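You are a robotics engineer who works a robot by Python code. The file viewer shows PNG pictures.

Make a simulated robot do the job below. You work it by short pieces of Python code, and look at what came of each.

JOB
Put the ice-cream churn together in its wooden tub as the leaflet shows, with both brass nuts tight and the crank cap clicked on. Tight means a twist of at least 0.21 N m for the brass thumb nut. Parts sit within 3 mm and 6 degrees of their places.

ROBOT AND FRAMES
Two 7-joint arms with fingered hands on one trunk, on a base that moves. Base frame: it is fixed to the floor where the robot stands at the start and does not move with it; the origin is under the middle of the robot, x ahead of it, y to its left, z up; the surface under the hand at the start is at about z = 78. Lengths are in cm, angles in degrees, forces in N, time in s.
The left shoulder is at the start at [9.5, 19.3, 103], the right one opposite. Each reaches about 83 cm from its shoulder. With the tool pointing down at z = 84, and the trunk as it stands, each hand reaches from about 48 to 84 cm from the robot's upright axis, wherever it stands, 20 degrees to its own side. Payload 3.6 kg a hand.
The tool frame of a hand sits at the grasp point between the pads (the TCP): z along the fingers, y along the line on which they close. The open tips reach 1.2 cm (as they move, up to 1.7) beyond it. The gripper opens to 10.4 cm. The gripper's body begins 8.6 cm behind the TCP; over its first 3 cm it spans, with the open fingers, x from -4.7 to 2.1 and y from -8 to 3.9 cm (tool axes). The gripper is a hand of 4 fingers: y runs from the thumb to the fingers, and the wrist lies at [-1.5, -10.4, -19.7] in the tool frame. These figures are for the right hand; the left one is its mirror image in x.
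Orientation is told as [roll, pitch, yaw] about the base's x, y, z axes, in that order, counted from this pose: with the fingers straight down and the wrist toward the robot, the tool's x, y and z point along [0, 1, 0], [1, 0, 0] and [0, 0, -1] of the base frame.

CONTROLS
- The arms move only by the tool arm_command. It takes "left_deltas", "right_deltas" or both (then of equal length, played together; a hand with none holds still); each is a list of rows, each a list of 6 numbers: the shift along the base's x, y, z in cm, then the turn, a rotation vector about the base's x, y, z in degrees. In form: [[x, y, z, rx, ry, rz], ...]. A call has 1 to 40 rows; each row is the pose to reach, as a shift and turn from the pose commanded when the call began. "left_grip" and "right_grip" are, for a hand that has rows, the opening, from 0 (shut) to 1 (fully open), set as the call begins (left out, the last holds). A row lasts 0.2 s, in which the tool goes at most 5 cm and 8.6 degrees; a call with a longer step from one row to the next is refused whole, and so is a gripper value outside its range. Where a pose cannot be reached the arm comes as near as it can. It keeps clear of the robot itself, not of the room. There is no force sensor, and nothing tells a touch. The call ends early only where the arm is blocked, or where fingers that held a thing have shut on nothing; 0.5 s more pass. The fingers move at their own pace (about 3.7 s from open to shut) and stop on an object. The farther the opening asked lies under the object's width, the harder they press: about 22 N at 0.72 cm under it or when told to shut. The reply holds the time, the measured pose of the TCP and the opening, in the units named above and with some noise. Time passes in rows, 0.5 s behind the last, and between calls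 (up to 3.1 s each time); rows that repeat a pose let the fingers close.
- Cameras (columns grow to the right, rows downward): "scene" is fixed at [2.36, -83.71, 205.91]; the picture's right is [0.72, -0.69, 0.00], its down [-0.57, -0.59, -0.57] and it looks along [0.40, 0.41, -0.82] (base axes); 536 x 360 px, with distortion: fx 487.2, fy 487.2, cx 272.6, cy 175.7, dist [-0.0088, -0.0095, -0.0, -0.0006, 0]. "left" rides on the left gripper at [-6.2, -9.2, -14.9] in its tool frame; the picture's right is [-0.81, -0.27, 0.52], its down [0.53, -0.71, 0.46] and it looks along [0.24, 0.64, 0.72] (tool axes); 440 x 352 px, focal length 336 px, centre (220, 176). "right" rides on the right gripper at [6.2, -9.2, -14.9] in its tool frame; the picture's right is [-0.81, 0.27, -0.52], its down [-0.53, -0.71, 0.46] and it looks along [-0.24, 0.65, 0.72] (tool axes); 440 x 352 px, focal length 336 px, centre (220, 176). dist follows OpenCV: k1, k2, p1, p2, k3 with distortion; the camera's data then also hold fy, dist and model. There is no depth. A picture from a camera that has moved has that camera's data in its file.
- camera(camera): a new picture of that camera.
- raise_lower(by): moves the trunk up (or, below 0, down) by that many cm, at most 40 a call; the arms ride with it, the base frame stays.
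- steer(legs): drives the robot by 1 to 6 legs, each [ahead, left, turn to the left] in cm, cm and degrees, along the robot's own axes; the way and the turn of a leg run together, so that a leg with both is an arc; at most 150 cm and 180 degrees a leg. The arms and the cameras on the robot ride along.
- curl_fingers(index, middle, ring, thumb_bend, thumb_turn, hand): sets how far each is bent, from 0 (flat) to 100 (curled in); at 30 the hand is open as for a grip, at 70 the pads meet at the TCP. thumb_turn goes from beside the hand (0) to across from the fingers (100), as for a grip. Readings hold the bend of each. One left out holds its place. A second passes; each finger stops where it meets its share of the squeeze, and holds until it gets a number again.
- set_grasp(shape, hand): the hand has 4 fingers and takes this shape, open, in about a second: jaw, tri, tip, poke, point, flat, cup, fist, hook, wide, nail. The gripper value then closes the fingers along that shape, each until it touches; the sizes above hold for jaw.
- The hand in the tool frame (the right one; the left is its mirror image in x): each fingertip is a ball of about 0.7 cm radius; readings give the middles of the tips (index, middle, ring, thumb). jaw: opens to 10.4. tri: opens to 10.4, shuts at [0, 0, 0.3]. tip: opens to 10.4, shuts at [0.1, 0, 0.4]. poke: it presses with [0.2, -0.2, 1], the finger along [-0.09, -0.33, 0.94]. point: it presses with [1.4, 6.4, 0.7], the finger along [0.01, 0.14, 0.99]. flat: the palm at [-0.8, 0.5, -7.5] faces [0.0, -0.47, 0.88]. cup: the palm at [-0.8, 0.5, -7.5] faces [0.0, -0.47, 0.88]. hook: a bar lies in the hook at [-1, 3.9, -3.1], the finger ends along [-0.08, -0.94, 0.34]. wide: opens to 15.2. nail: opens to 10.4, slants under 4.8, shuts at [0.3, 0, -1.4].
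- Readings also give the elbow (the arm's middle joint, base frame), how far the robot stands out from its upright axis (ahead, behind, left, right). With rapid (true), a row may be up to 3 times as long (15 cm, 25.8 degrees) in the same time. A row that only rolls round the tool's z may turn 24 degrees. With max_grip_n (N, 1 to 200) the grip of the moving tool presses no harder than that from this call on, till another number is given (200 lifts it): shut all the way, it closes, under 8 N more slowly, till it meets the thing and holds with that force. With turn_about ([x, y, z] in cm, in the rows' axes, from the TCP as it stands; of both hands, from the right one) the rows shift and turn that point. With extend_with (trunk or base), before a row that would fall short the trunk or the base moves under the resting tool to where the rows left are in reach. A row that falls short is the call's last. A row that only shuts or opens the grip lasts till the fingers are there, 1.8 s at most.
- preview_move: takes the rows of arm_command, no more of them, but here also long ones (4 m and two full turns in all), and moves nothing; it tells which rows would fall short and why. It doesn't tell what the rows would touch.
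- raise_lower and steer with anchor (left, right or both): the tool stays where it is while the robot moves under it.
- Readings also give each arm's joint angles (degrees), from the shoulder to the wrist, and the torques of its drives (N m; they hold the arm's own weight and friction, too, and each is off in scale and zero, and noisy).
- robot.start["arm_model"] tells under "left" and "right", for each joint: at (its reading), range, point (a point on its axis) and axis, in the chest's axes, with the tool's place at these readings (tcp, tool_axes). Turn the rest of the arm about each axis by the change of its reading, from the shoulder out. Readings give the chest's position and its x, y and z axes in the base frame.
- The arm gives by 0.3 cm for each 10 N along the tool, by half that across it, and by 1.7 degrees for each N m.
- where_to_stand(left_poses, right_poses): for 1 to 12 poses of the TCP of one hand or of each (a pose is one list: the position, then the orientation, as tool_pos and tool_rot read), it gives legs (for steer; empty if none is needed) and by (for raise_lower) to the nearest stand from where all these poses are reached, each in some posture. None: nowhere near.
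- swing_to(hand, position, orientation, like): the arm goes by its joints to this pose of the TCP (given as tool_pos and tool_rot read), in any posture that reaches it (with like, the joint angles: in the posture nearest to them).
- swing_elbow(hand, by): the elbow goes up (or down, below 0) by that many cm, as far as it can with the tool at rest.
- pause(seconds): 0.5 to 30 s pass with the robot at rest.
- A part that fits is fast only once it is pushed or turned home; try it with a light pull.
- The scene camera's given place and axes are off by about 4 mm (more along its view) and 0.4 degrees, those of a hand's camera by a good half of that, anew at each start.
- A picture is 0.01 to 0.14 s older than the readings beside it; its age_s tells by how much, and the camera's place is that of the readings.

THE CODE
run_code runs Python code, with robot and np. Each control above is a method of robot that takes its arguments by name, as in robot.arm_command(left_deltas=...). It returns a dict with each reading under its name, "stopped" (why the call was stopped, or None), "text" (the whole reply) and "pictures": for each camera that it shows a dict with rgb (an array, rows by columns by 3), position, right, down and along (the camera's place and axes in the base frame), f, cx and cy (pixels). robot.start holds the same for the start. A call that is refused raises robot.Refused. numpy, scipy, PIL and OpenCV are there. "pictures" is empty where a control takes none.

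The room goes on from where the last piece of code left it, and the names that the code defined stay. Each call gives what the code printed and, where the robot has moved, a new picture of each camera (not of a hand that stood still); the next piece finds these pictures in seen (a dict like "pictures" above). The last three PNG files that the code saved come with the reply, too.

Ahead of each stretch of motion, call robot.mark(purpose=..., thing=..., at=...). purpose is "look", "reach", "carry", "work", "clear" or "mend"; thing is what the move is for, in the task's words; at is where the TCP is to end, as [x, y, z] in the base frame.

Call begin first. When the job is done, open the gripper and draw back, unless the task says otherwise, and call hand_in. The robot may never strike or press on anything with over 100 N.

Request:
begin()

```text
The code runs in /workdir/runs/start0.
clock: 0.0
left_tool_pos: [48.38, -3.05, 108.98]
left_tool_rot: [0.0, 0.0, 0.0]
left_opening: 10.39
left_shape: jaw
left_bend: [30.0, 30.0, 30.0, 30.0, 97.0]
left_fingertips: [[-0.58, 5.77, 0.26], [1.1, 5.9, 0.34], [2.72, 5.98, 0.06], [0.02, -5.89, 0.19]]
left_joint angles: [145.6, 12.9, -62.1, 98.4, 74.8, -115.2, 77.9]
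left_joint torques: [11.99, 0.4, 8.25, -2.32, -0.33, 0.12, 0.03]
left_elbow: [38.35, 23.8, 114.41]
right_tool_pos: [35.73, -32.87, 112.67]
right_tool_rot: [0.0, 0.0, 0.0]
right_opening: 10.4
right_shape: jaw
right_bend: [30.0, 30.0, 30.0, 30.0, 97.0]
right_fingertips: [[0.7, 5.82, 0.26], [-1.04, 5.89, 0.42], [-2.82, 5.83, 0.01], [0.02, -5.9, 0.17]]
right_joint angles: [56.6, 107.5, 33.7, 116.4, -67.8, 96.3, -144.8]
right_joint torques: [3.6, 9.55, 4.68, -2.8, -0.33, -0.59, 0.1]
right_elbow: [7.88, -48.55, 114.03]
trunk travel left (down, up): [-25.7, 27.9]
robot x, y, heading: [-0.04, -0.19, 0.1]
stands out: [56.0, 29.1, 30.3, 55.9]
chest position: [7.8, -0.02, 104.02]
chest axes: [[0.805, 0.0, -0.5933], [0.0, 1.0, 0.0], [0.5933, 0.0, 0.805]]
at 0 s; pictures: scene, right, left
```

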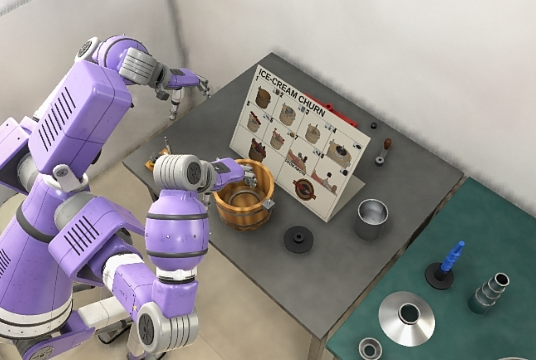

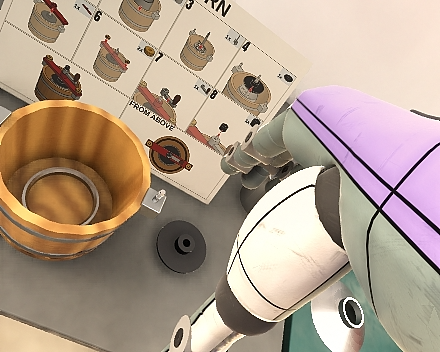

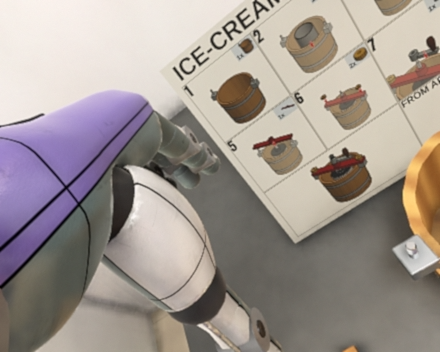

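```python
from PIL import Image
import cv2
print(robot.start.keys())
P=robot.start['pictures']
for k,v in P.items():
    print(k,{a:(b if a!='rgb' else b.shape) for a,b in v.items()})
def sv(img,name,box=None,s=3):
    im=Image.fromarray(np.asarray(img).astype(np.uint8))
    if box: im=im.crop(box)
    im=im.resize((int(im.width*s),int(im.height*s)),Image.LANCZOS); im.save(name)
sv(P['scene']['rgb'],'a.png',s=3)
sv(P['right']['rgb'],'b.png',s=3)
sv(P['left']['rgb'],'c.png',s=3)
print(robot.start['arm_model'])
```

```text
dict_keys(['stopped', 'text', 'clock', 'left_tool_pos', 'left_tool_rot', 'left_opening', 'left_shape', 'left_bend', 'left_fingertips', 'left_joint angles', 'left_joint torques', 'left_elbow', 'right_tool_pos', 'right_tool_rot', 'right_opening', 'right_shape', 'right_bend', 'right_fingertips', 'right_joint angles', 'right_joint torques', 'right_elbow', 'trunk travel left (down, up)', 'robot x, y, heading', 'stands out', 'chest position', 'chest axes', 'pictures', 'arm_model'])
scene {'position': array([  2.36, -83.71, 205.91]), 'right': array([ 0.7222, -0.6916,  0.    ]), 'down': array([-0.5676, -0.5927, -0.5714]), 'along': array([ 0.3952,  0.4127, -0.8207]), 'f': 487.2, 'cx': 272.6, 'cy': 175.7, 'fy': 487.2, 'dist': array([-0.0088, -0.0095, -0.    , -0.0006,  0.    ]), 'model': 'radial', 'age_s': 0.044, 'rgb': (360, 536, 3)}
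right {'position': array([ 26.47, -26.76, 127.61]), 'right': array([ 0.2753, -0.8109,  0.5164]), 'down': array([-0.7131, -0.5325, -0.456 ]), 'along': array([ 0.6448, -0.2427, -0.7248]), 'f': 336.0, 'cx': 220.0, 'cy': 176.0, 'age_s': 0.044, 'rgb': (352, 440, 3)}
left {'position': array([ 39.19,  -9.16, 123.77]), 'right': array([-0.2731, -0.8103, -0.5184]), 'down': array([-0.7151,  0.5315, -0.454 ]), 'along': array([ 0.6435,  0.2466, -0.7247]), 'f': 336.0, 'cx': 220.0, 'cy': 176.0, 'age_s': 0.042, 'rgb': (352, 440, 3)}
{'left': {'at': [145.6, 12.86, -62.09, 98.44, 74.77, -115.17, 77.89], 'range': [[-66.0, 170.0], [-23.0, 147.0], [-147.0, 147.0], [2.0, 144.0], [-164.0, 164.0], [-115.0, 115.0], [-172.0, 172.0]], 'point': [[2.0, 12.46, 0.0], [2.0, 19.26, 0.0], [7.15, 21.34, 7.53], [18.38, 23.69, 26.34], [16.6, 15.81, 31.65], [9.69, -1.52, 37.6], [14.96, -1.52, 36.03]], 'axis': [[0.0, -1.0, 0.0], [-0.8251, 0.0, 0.5649], [-0.5508, -0.2225, -0.8045], [0.788, -0.4563, -0.4133], [0.353, 0.8849, -0.304], [-0.2798, -0.2102, -0.9368], [-0.9582, -0.0001, 0.2862]], 'slides': [False, False, False, False, False, False, False], 'tcp': [29.79, -3.02, 27.91], 'tool_axes': [[-0.0002, 1.0, -0.0005], [0.8052, 0.0004, 0.593], [0.593, -0.0002, -0.8052]]}, 'right': {'at': [56.56, 107.49, 33.72, 116.36, -67.79, 96.31, -144.78], 'range': [[-66.0, 170.0], [-23.0, 147.0], [-147.0, 147.0], [2.0, 144.0], [-164.0, 164.0], [-115.0, 115.0], [-172.0, 172.0]], 'point': [[2.0, -12.46, 0.0], [2.0, -19.26, 0.0], [-0.35, -28.19, 1.55], [-5.78, -48.53, 8.04], [-5.25, -45.53, 17.21], [-2.78, -34.31, 33.07], [2.49, -34.31, 31.51]], 'axis': [[0.0, -1.0, 0.0], [-0.551, 0.0, -0.8345], [-0.2508, -0.9538, 0.1656], [-0.9679, 0.25, -0.0262], [0.1261, 0.573, 0.8098], [-0.1645, 0.8171, -0.5525], [0.9585, 0.0002, -0.285]],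 'slides': [False, False, False, False, False, False, False], 'tcp': [17.34, -32.8, 23.41], 'tool_axes': [[-0.0001, 1.0, 0.0003], [0.8045, -0.0001, 0.594], [0.594, 0.0003, -0.8045]]}}
at 0 s; pictures: a.png, b.png, c.png
```

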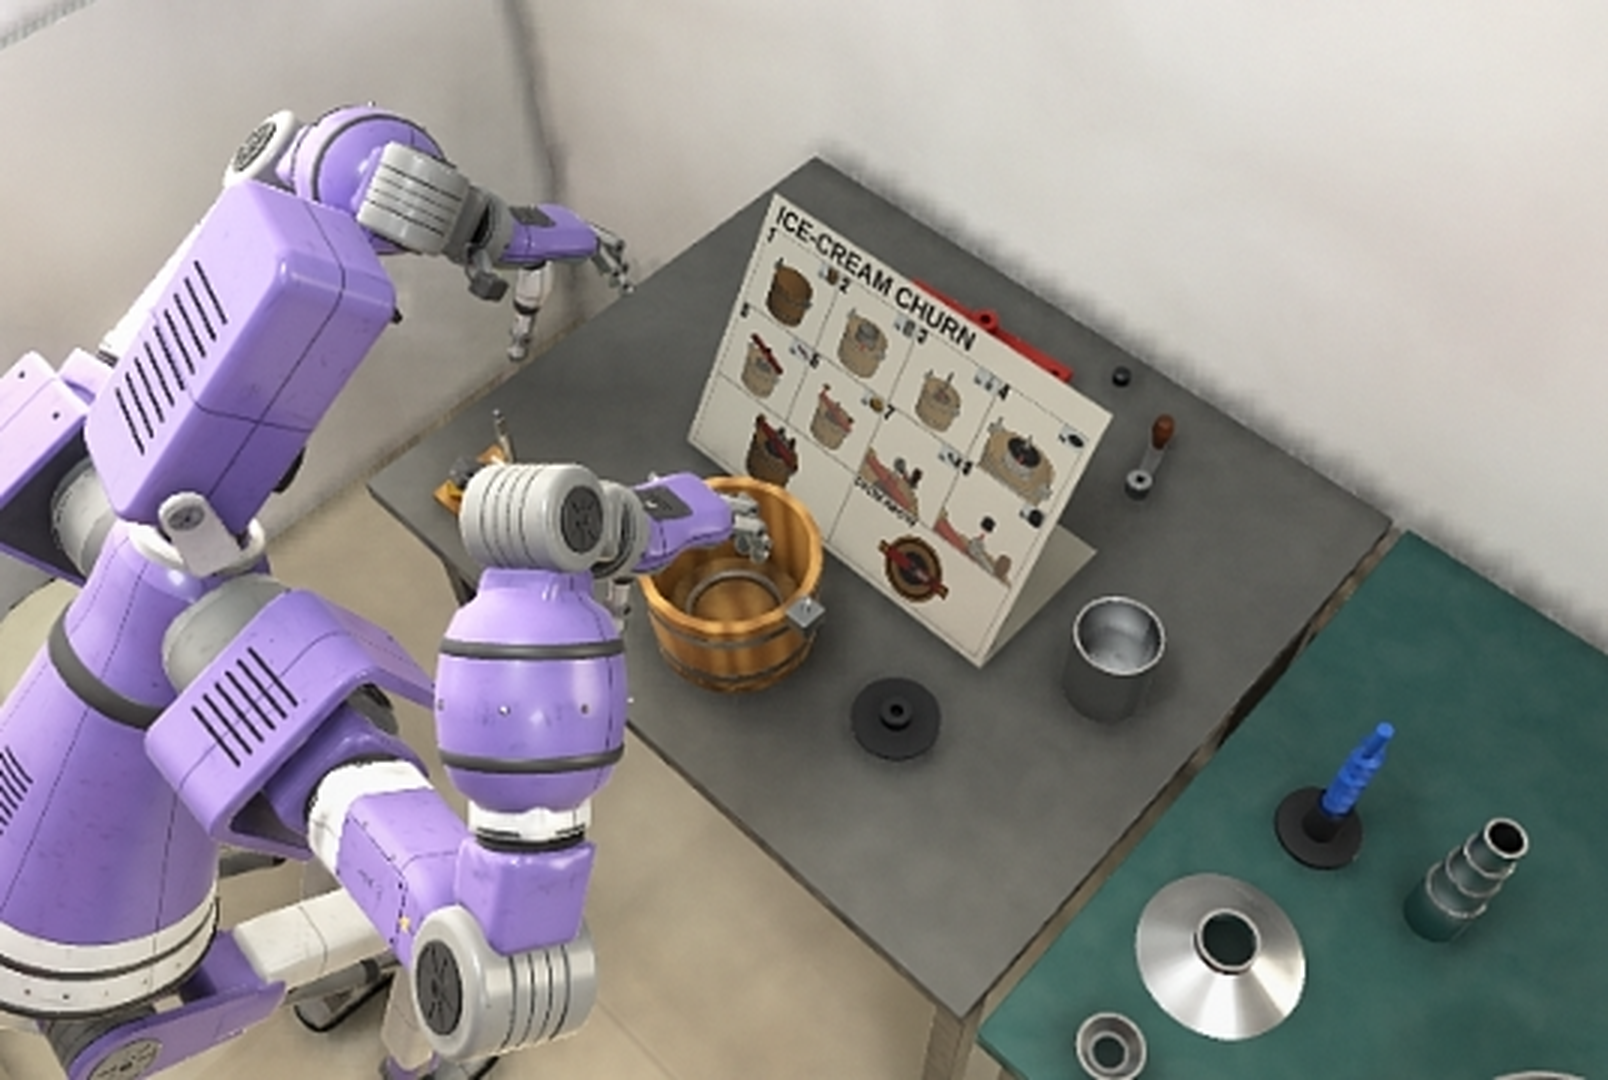

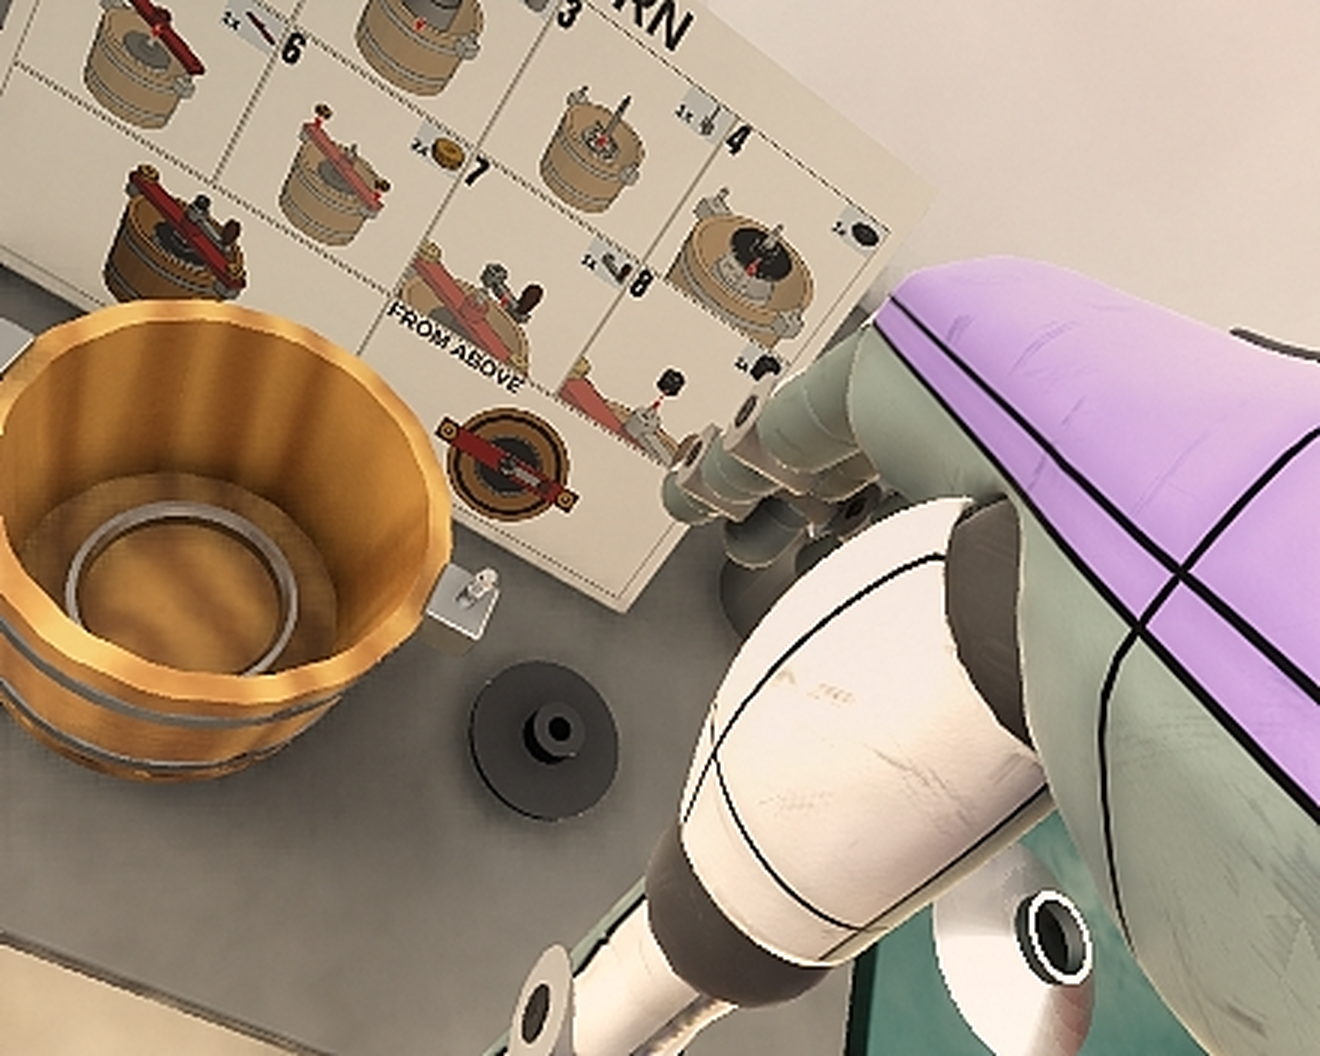

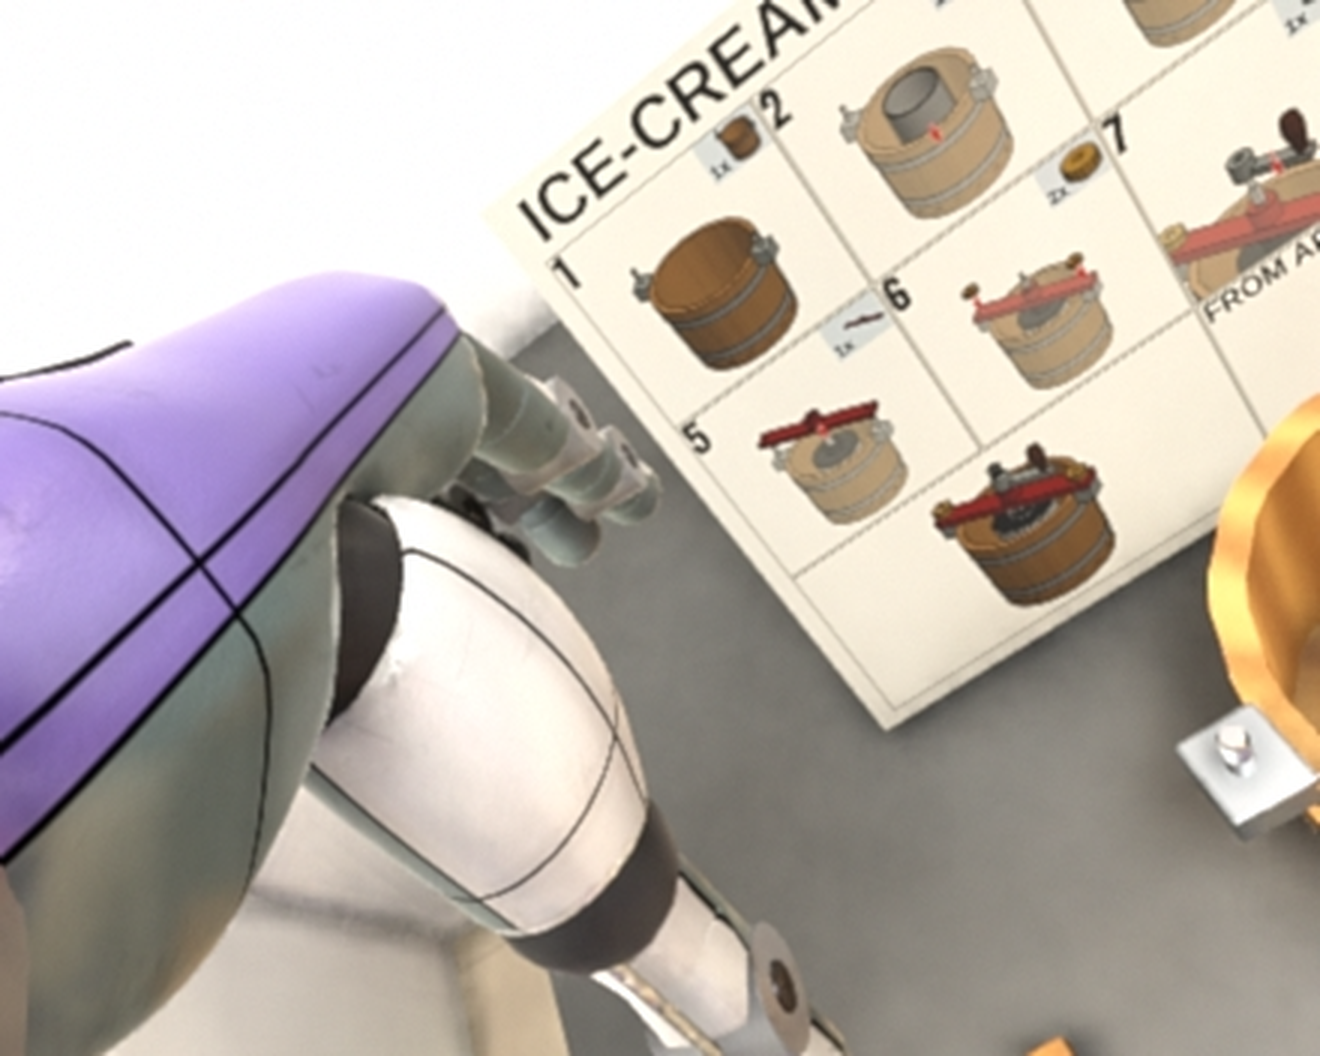

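```python
from scipy.spatial.transform import Rotation as Rot
np.set_printoptions(precision=2,suppress=True)
def ray(c,u,v):
    x=(u-c['cx'])/c['f']; y=(v-c['cy'])/c.get('fy',c['f'])
    if 'dist' in c:
        K=np.array([[c['f'],0,c['cx']],[0,c.get('fy',c['f']),c['cy']],[0,0,1]])
        x,y=cv2.undistortPoints(np.array([[[u,v]]],float),K,np.array(c['dist'],float))[0,0]
    d=np.array(c['right'])*x+np.array(c['down'])*y+np.array(c['along'])
    return np.array(c['position'],float),d/np.linalg.norm(d)
def onz(c,u,v,z):
    o,d=ray(c,u,v); return o+d*(z-o[2])/d[2]
def proj(c,p):
    p=np.atleast_2d(np.array(p,float))-np.array(c['position'])
    x=p@np.array(c['right'])/(p@np.array(c['along'])); y=p@np.array(c['down'])/(p@np.array(c['along']))
    if 'dist' in c:
        k1,k2,p1,p2,k3=c['dist']; r2=x*x+y*y; f=1+k1*r2+k2*r2*r2+k3*r2**3
        x,y=x*f+2*p1*x*y+p2*(r2+2*x*x), y*f+p1*(r2+2*y*y)+2*p2*x*y
    return np.stack([c['cx']+c['f']*x,c['cy']+c.get('fy',c['f'])*y],-1).squeeze()
def tri(*obs):
    A=np.zeros((3,3));b=np.zeros(3);rs=[]
    for c,u,v in obs:
        o,d=ray(c,u,v);M=np.eye(3)-np.outer(d,d);A+=M;b+=M@o;rs.append((o,d))
    p=np.linalg.solve(A,b)
    return p,[round(float(np.linalg.norm(np.cross(p-o,d))),2) for o,d in rs]
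def avg(cam,n=8):
    ps=[robot.camera(camera=cam)['pictures'][cam] for i in range(n)]
    c=dict(ps[-1]); c['rgb']=np.mean([p['rgb'].astype(float) for p in ps],0)
    for k in ['position','right','down','along']: c[k]=np.mean([p[k] for p in ps],0)
    return c
from PIL import ImageDraw
def zoom(c,name,box,s=8,pts=None,gain=1.0,step=10,gamma=1.0):
    a=np.clip(np.asarray(c['rgb'],float)*gain,0,255); a=255*(a/255)**gamma
    im=Image.fromarray(a.astype(np.uint8)).crop(box)
    im=im.resize((int(im.width*s),int(im.height*s)),Image.BICUBIC); d=ImageDraw.Draw(im)
    for u in range((box[0]//step+1)*step,box[2],step):
        x=(u-box[0]+.5)*s; d.line([x,0,x,8],fill=(0,255,0)); d.text((x-8,10),str(u),fill=(0,255,0))
    for v in range((box[1]//step+1)*step,box[3],step):
        y=(v-box[1]+.5)*s; d.line([0,y,8,y],fill=(0,255,0)); d.text((10,y-5),str(v),fill=(0,255,0))
    if pts is not None:
        for u,v in np.atleast_2d(pts):
            x=(u-box[0]+.5)*s;y=(v-box[1]+.5)*s; d.ellipse([x-1.2,y-1.2,x+1.2,y+1.2],fill=(0,255,255))
    im.save(name)
r=robot.camera(camera='scene'); print(r['text'])
S0=avg('scene'); R0=avg('right',4); L0=avg('left',4)
print(robot.camera(camera='scene')['text'])
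zoom(S0,'a.png',(125,120,205,185),14)
zoom(S0,'b.png',(290,80,410,180),10)
zoom(S0,'c.png',(220,55,380,230),7)
for n,(u,v) in dict(lid=(298.5,239.5),can=(369,225),cap=(373.7,126),crank=(379.5,162),dash=(157,162),tc1=(271.5,52),tc2=(464,173),tc3=(320,339),tc4=(123,162),l1=(229.5,147),l2=(327,222),l3=(365.5,183.5)).items(): print(n,onz(S0,u,v,78))
```

```text
taken
taken
lid [ 53.67 -41.11  78.  ]
can [ 72.35 -52.3   78.  ]
cap [103.56 -28.42  78.  ]
crank [ 92.94 -39.6   78.  ]
dash [40.48 10.64 78.  ]
tc1 [104.19  23.24  78.  ]
tc2 [109.18 -61.23  78.  ]
tc3 [ 37.12 -65.22  78.  ]
tc4 [32.46 18.32 78.  ]
l1 [61.64 -1.02 78.  ]
l2 [ 64.04 -42.91  78.  ]
l3 [ 83.11 -41.9   78.  ]
at 0 s; pictures: a.png, b.png, c.png
```

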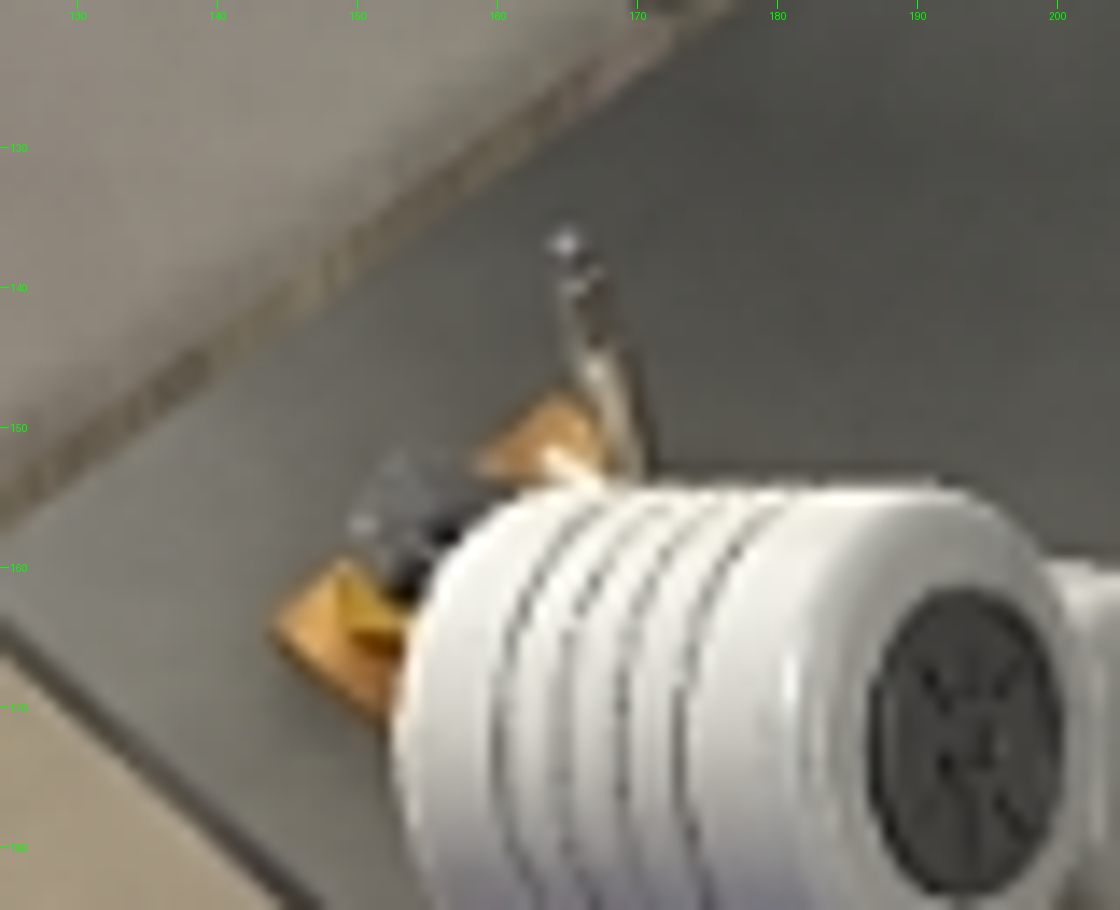

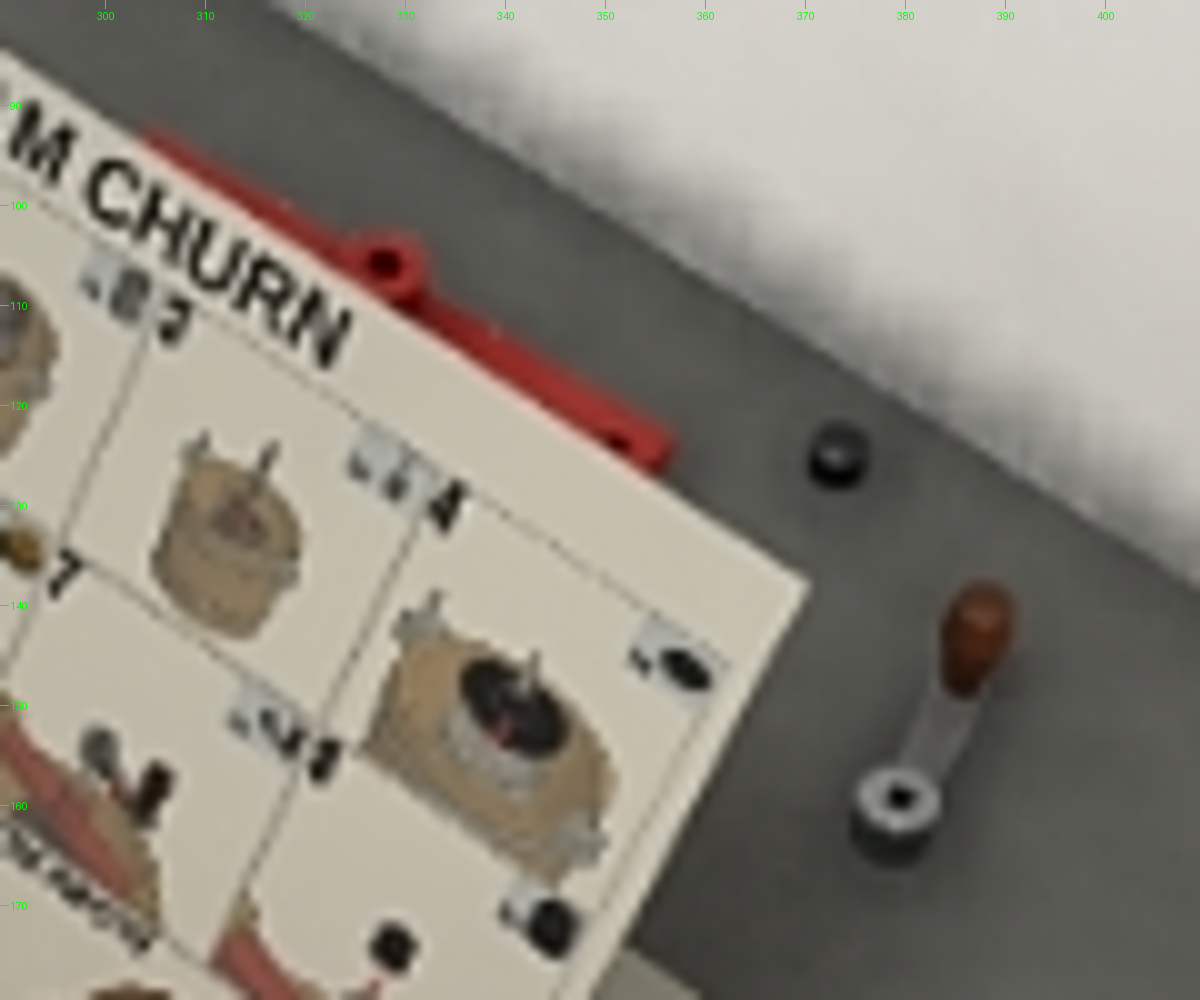

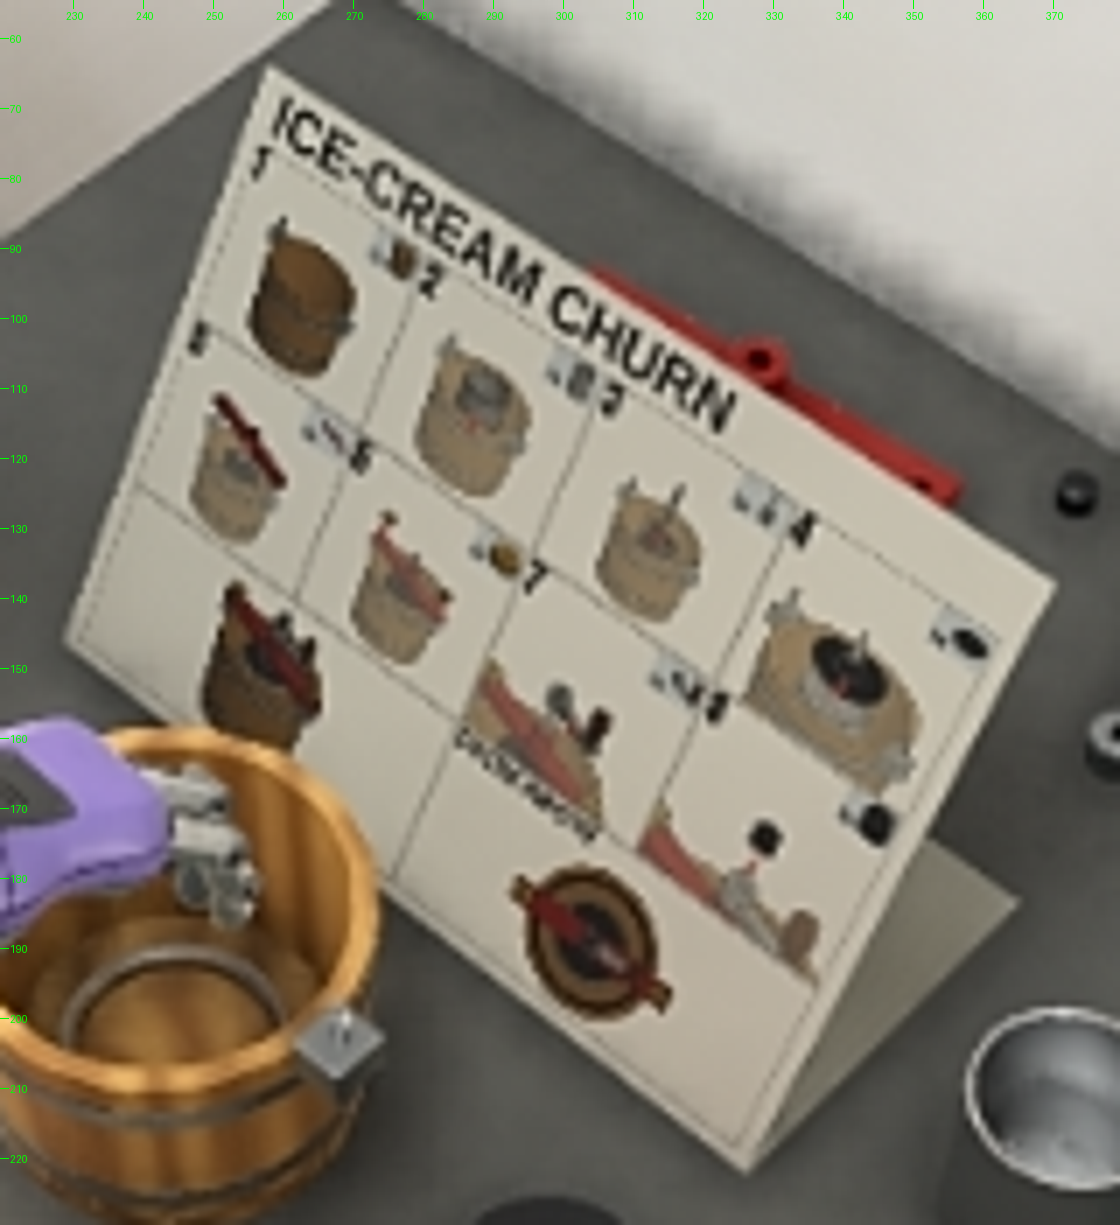

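```python
print('BR',tri((S0,326.3,222),(R0,207.5,204)))
print('BL',tri((S0,228.5,146),(L0,295.5,243)))
print('TR',tri((S0,370.3,137.5),(R0,312,62)))
print('TL',tri((S0,257.7,63.5),(L0,160,70)))
for uv in [(100,171),(130,150),(180,113),(190,108),(0,205)]: print(uv,onz(S0,*uv,0))
BR=tri((S0,326.3,222),(R0,207.5,204))[0];BL=tri((S0,228.5,146),(L0,295.5,243))[0];TR=tri((S0,370.3,137.5),(R0,312,62))[0];TL=tri((S0,257.7,63.5),(L0,160,70))[0]
def rect(c,name,W=1600,H=1200):
    a,b=np.meshgrid(np.linspace(0,1,W),np.linspace(0,1,H))
    p=(TL*(1-a[...,None])+TR*a[...,None])*(1-b[...,None])+(BL*(1-a[...,None])+BR*a[...,None])*b[...,None]
    uv=proj(c,p.reshape(-1,3)).reshape(H,W,2).astype(np.float32)
    Image.fromarray(cv2.remap(np.asarray(c['rgb']).astype(np.uint8),uv[...,0],uv[...,1],cv2.INTER_CUBIC)).save(name)
rect(R0,'a.png');rect(L0,'b.png')
zoom(R0,'c.png',(0,90,220,290),6)
```

```text
BR (array([ 63.42, -42.98,  78.04]), [0.42, 0.42])
BL (array([61.07, -0.81, 78.34]), [0.41, 0.41])
TR (array([ 78.59, -42.01, 104.54]), [0.18, 0.18])
TL (array([ 76.56,   0.14, 104.13]), [0.32, 0.32])
(100, 171) [38.9  83.91  0.  ]
(130, 150) [58.02 84.67  0.  ]
(180, 113) [93.58 87.29  0.  ]
(190, 108) [100.04  86.38  -0.  ]
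(0, 205) [ -8.29 100.48   0.  ]
at 0 s; pictures: a.png, b.png, c.png
```

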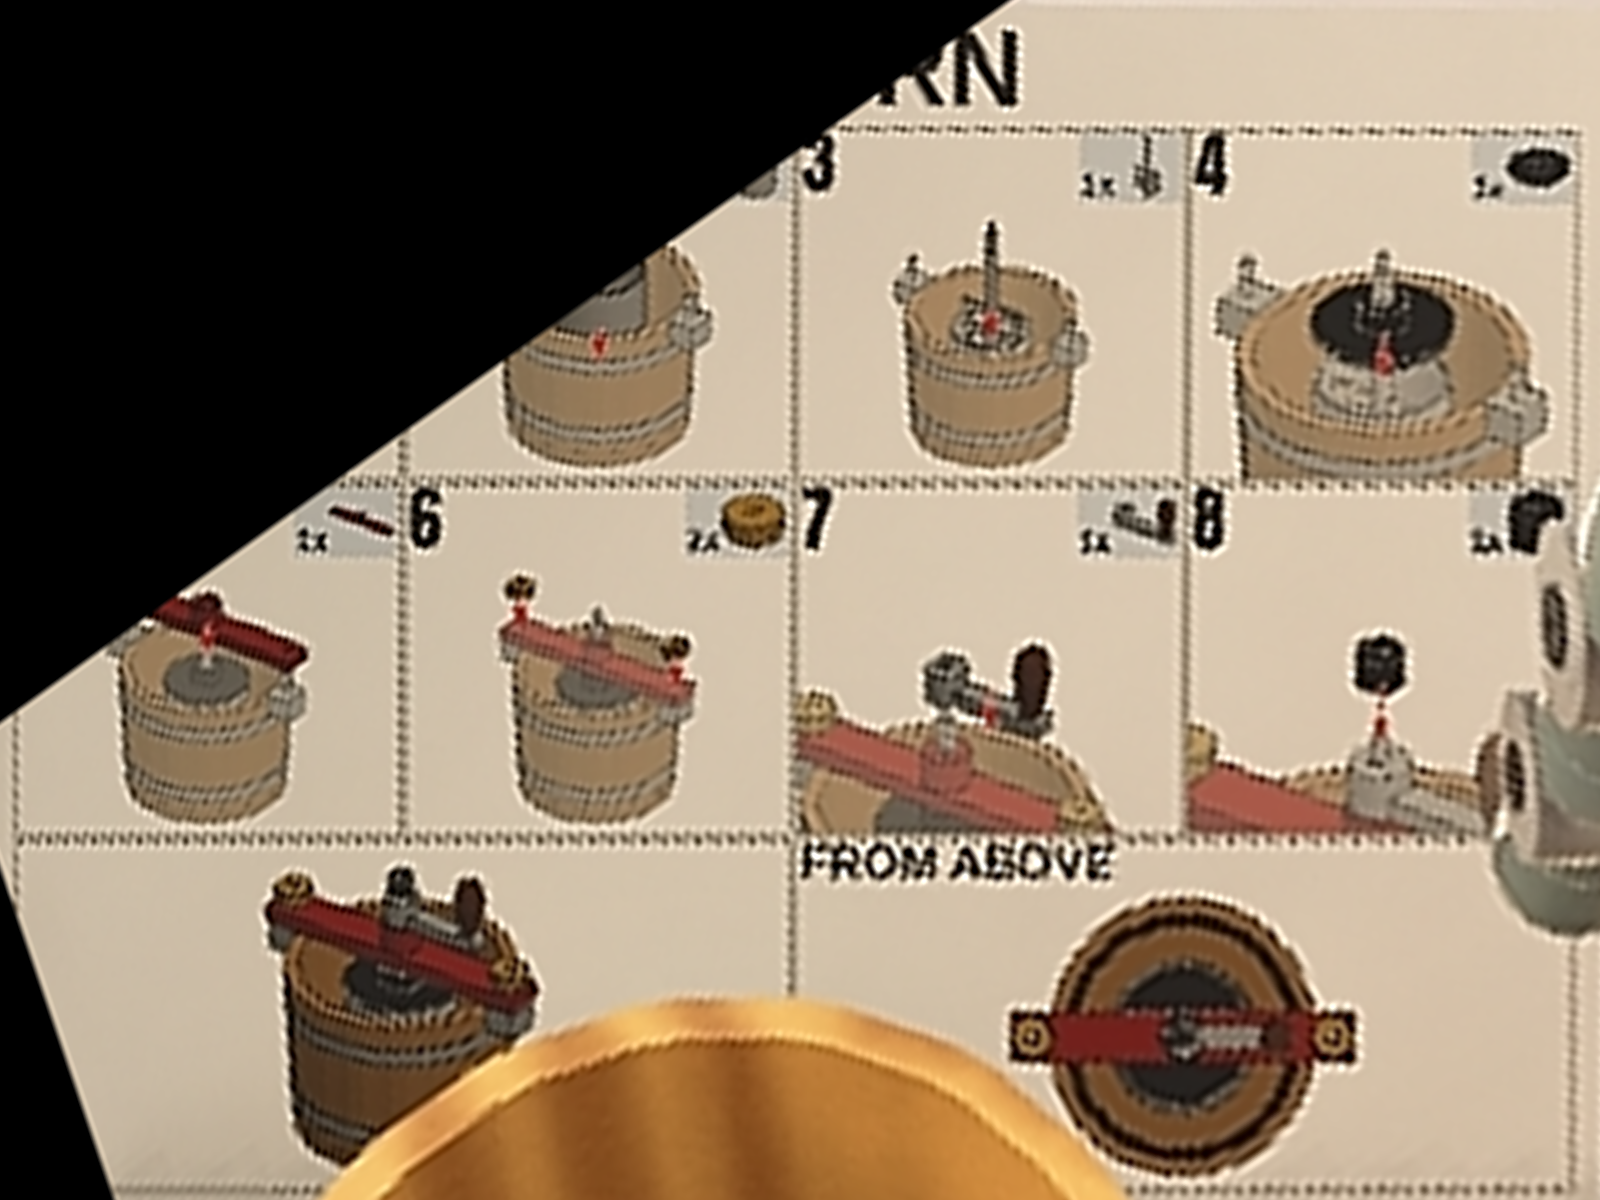

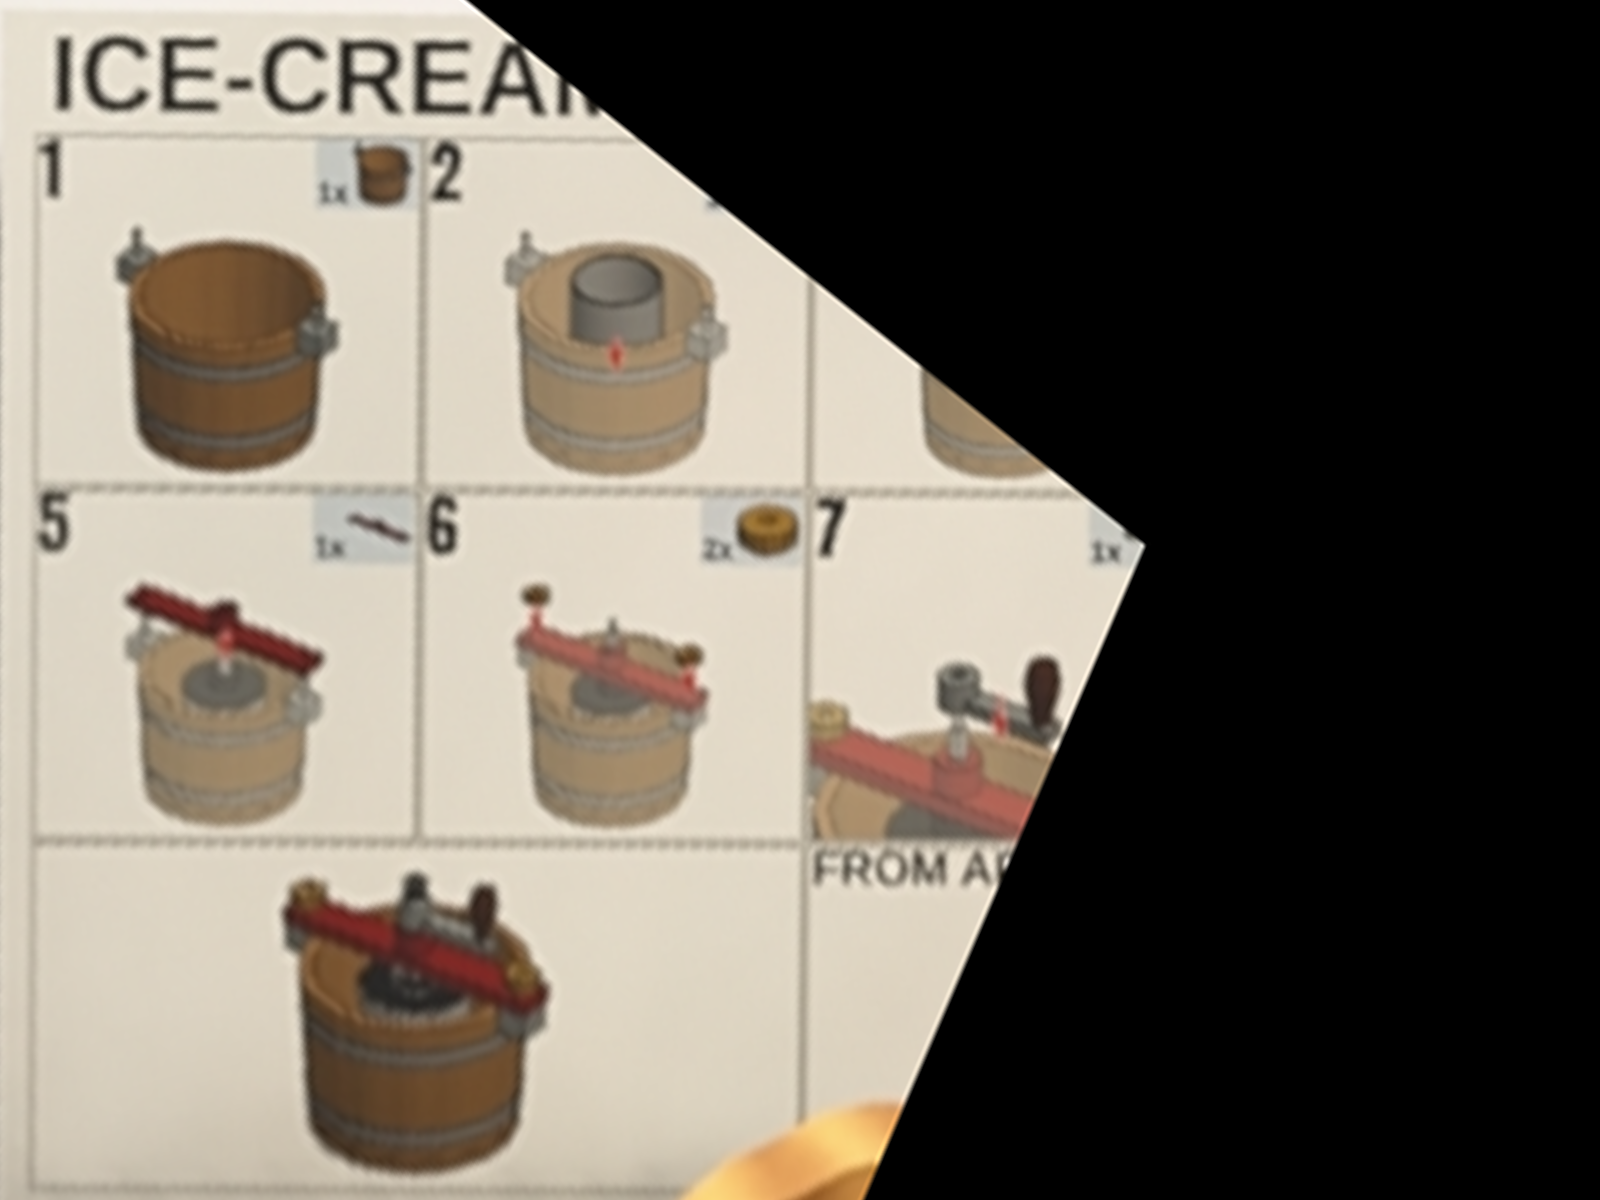

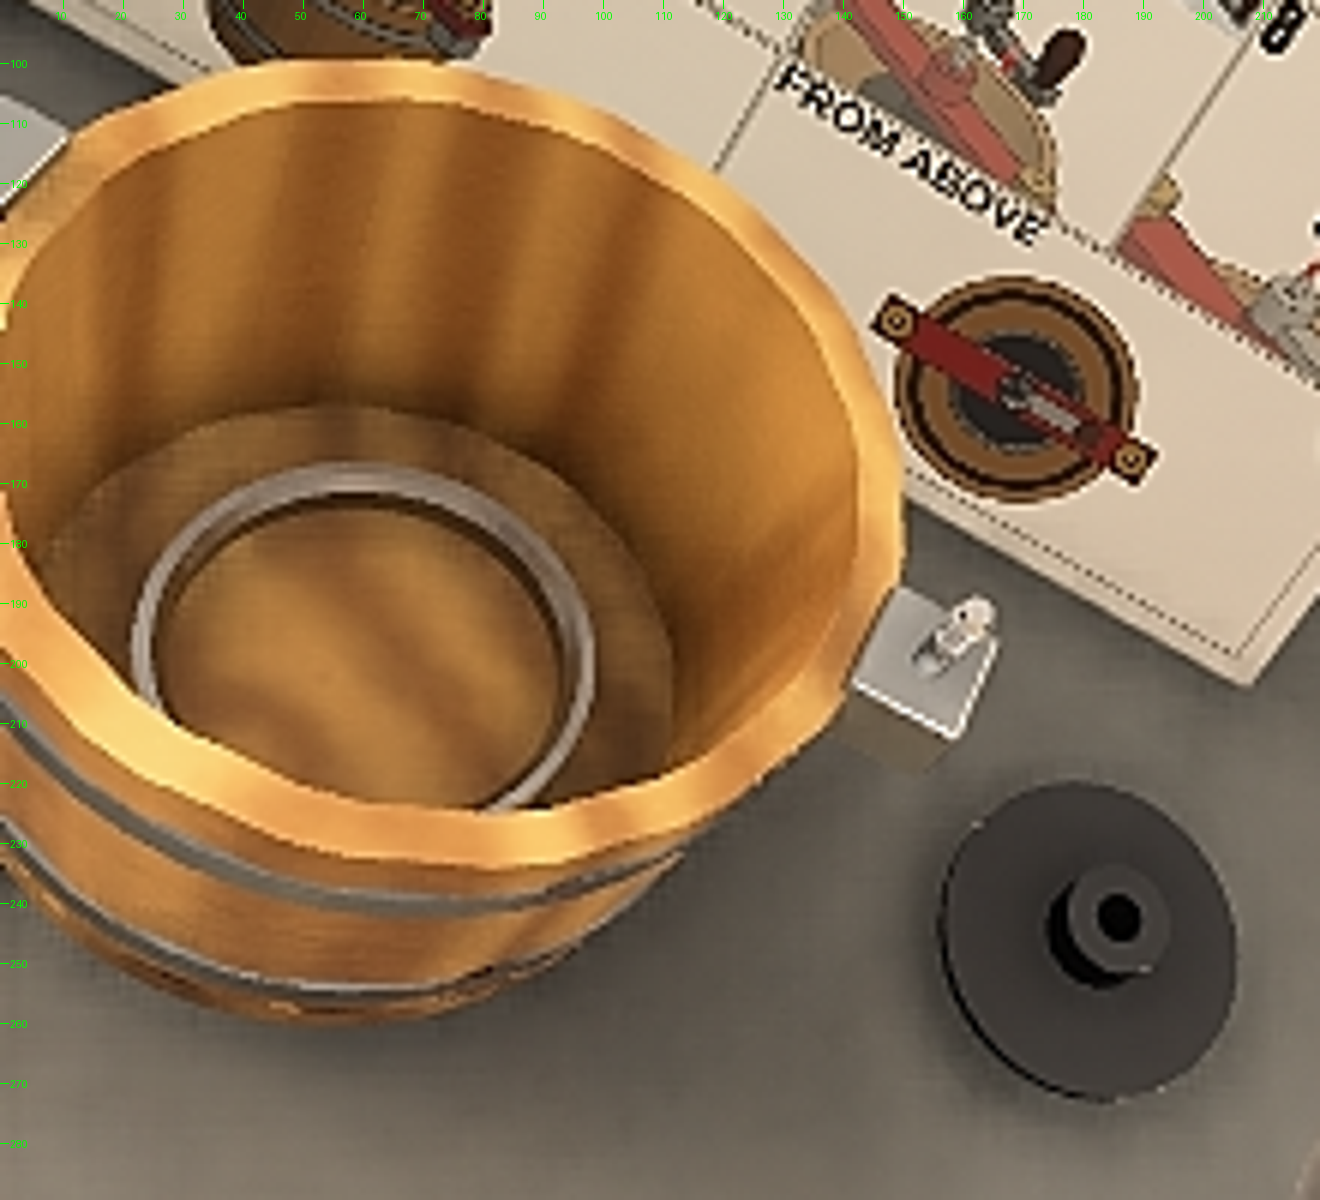

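```python
from scipy.optimize import least_squares
from scipy.ndimage import map_coordinates, gaussian_filter
def circ(cx,cy,z,r,a0=0,a1=360,n=72):
    a=np.radians(np.linspace(a0,a1,n)); return np.stack([cx+r*np.cos(a),cy+r*np.sin(a),np.full(n,float(z))],-1)
def edgepts(c,P3,w=2.5,thr=6):
    uv=proj(c,P3); t=np.gradient(uv,axis=0); t/=np.linalg.norm(t,axis=1)[:,None]; n=np.stack([t[:,1],-t[:,0]],-1)
    img=np.asarray(c['rgb'],float); H,W=img.shape[:2]; s=np.arange(-w,w+.01,.1); out=[]
    g=[gaussian_filter(img[...,k],0.5) for k in range(3)]
    for p,nn in zip(uv,n):
        if not(w+1<p[0]<W-w-2 and w+1<p[1]<H-w-2): continue
        q=p+s[:,None]*nn
        def sm(q): return np.stack([map_coordinates(g[k],[q[:,1],q[:,0]],order=1) for k in range(3)],-1)
        d=np.linalg.norm(sm(q+.6*nn)-sm(q-.6*nn),axis=1); i=d.argmax()
        if d[i]>thr and 0<i<len(s)-1: out.append(q[i])
    return np.array(out)
def fitc(obs,x0,fix={}):
    # obs: list of (cam, pts)
    x0=np.array(x0,float); free=[i for i in range(4) if i not in fix]
    for i in fix: x0[i]=fix[i]
    rays=[ray(c,*p) for c,ps in obs for p in ps]; O=np.array([r[0] for r in rays]);D=np.array([r[1] for r in rays])
    def res(y):
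        x=x0.copy();x[free]=y; p=O+D*((x[2]-O[:,2])/D[:,2])[:,None]
        return (np.hypot(p[:,0]-x[0],p[:,1]-x[1])-x[3])
    s=least_squares(res,x0[free],loss='soft_l1',f_scale=0.05); x=x0.copy();x[free]=s.x
    return x,round(float(np.median(np.abs(res(s.x)))),3),len(O)
def autoc(cams,x0,fix={},w=2.5,it=3):
    x=np.array(x0,float)
    for i in range(it):
        obs=[(c,edgepts(c,circ(*x,*arc),w)) for c,arc in cams]
        x,e,n=fitc(obs,x,fix)
    return x,e,n
print('studR',tri((R0,155,199),(S0,268,203.5)), 'top',tri((R0,162,191.5),(S0,269,199.5)))
print('lid hole',tri((R0,186,242.3),(S0,298.7,236.5)))
rim=[(R0,[(60,99.5),(120,118.5),(150,175),(115,228),(80,234),(20,217),(18,110)]),(L0,[(402,195),(419,150),(439,131.5),(416,236)]),(S0,[(245,158.5),(274,185),(245,211)])]
print(fitc(rim,[50,-22,92,10]))
print(fitc(rim[:2],[50,-22,92,10]))
zoom(S0,'a.png',(275,185,400,265),11)
zoom(L0,'b.png',(330,120,440,352),5)
```

```text
studR (array([ 50.03, -31.93,  90.95]), [0.28, 0.28]) top (array([ 50.37, -32.01,  92.73]), [0.28, 0.28])
lid hole (array([ 53.1 , -41.3 ,  80.05]), [0.46, 0.46])
(array([ 48.73, -21.95,  91.  ,   8.98]), 0.103, 14)
(array([ 48.7 , -21.93,  90.94,   8.98]), 0.062, 11)
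at 0 s; pictures: a.png, b.png
```

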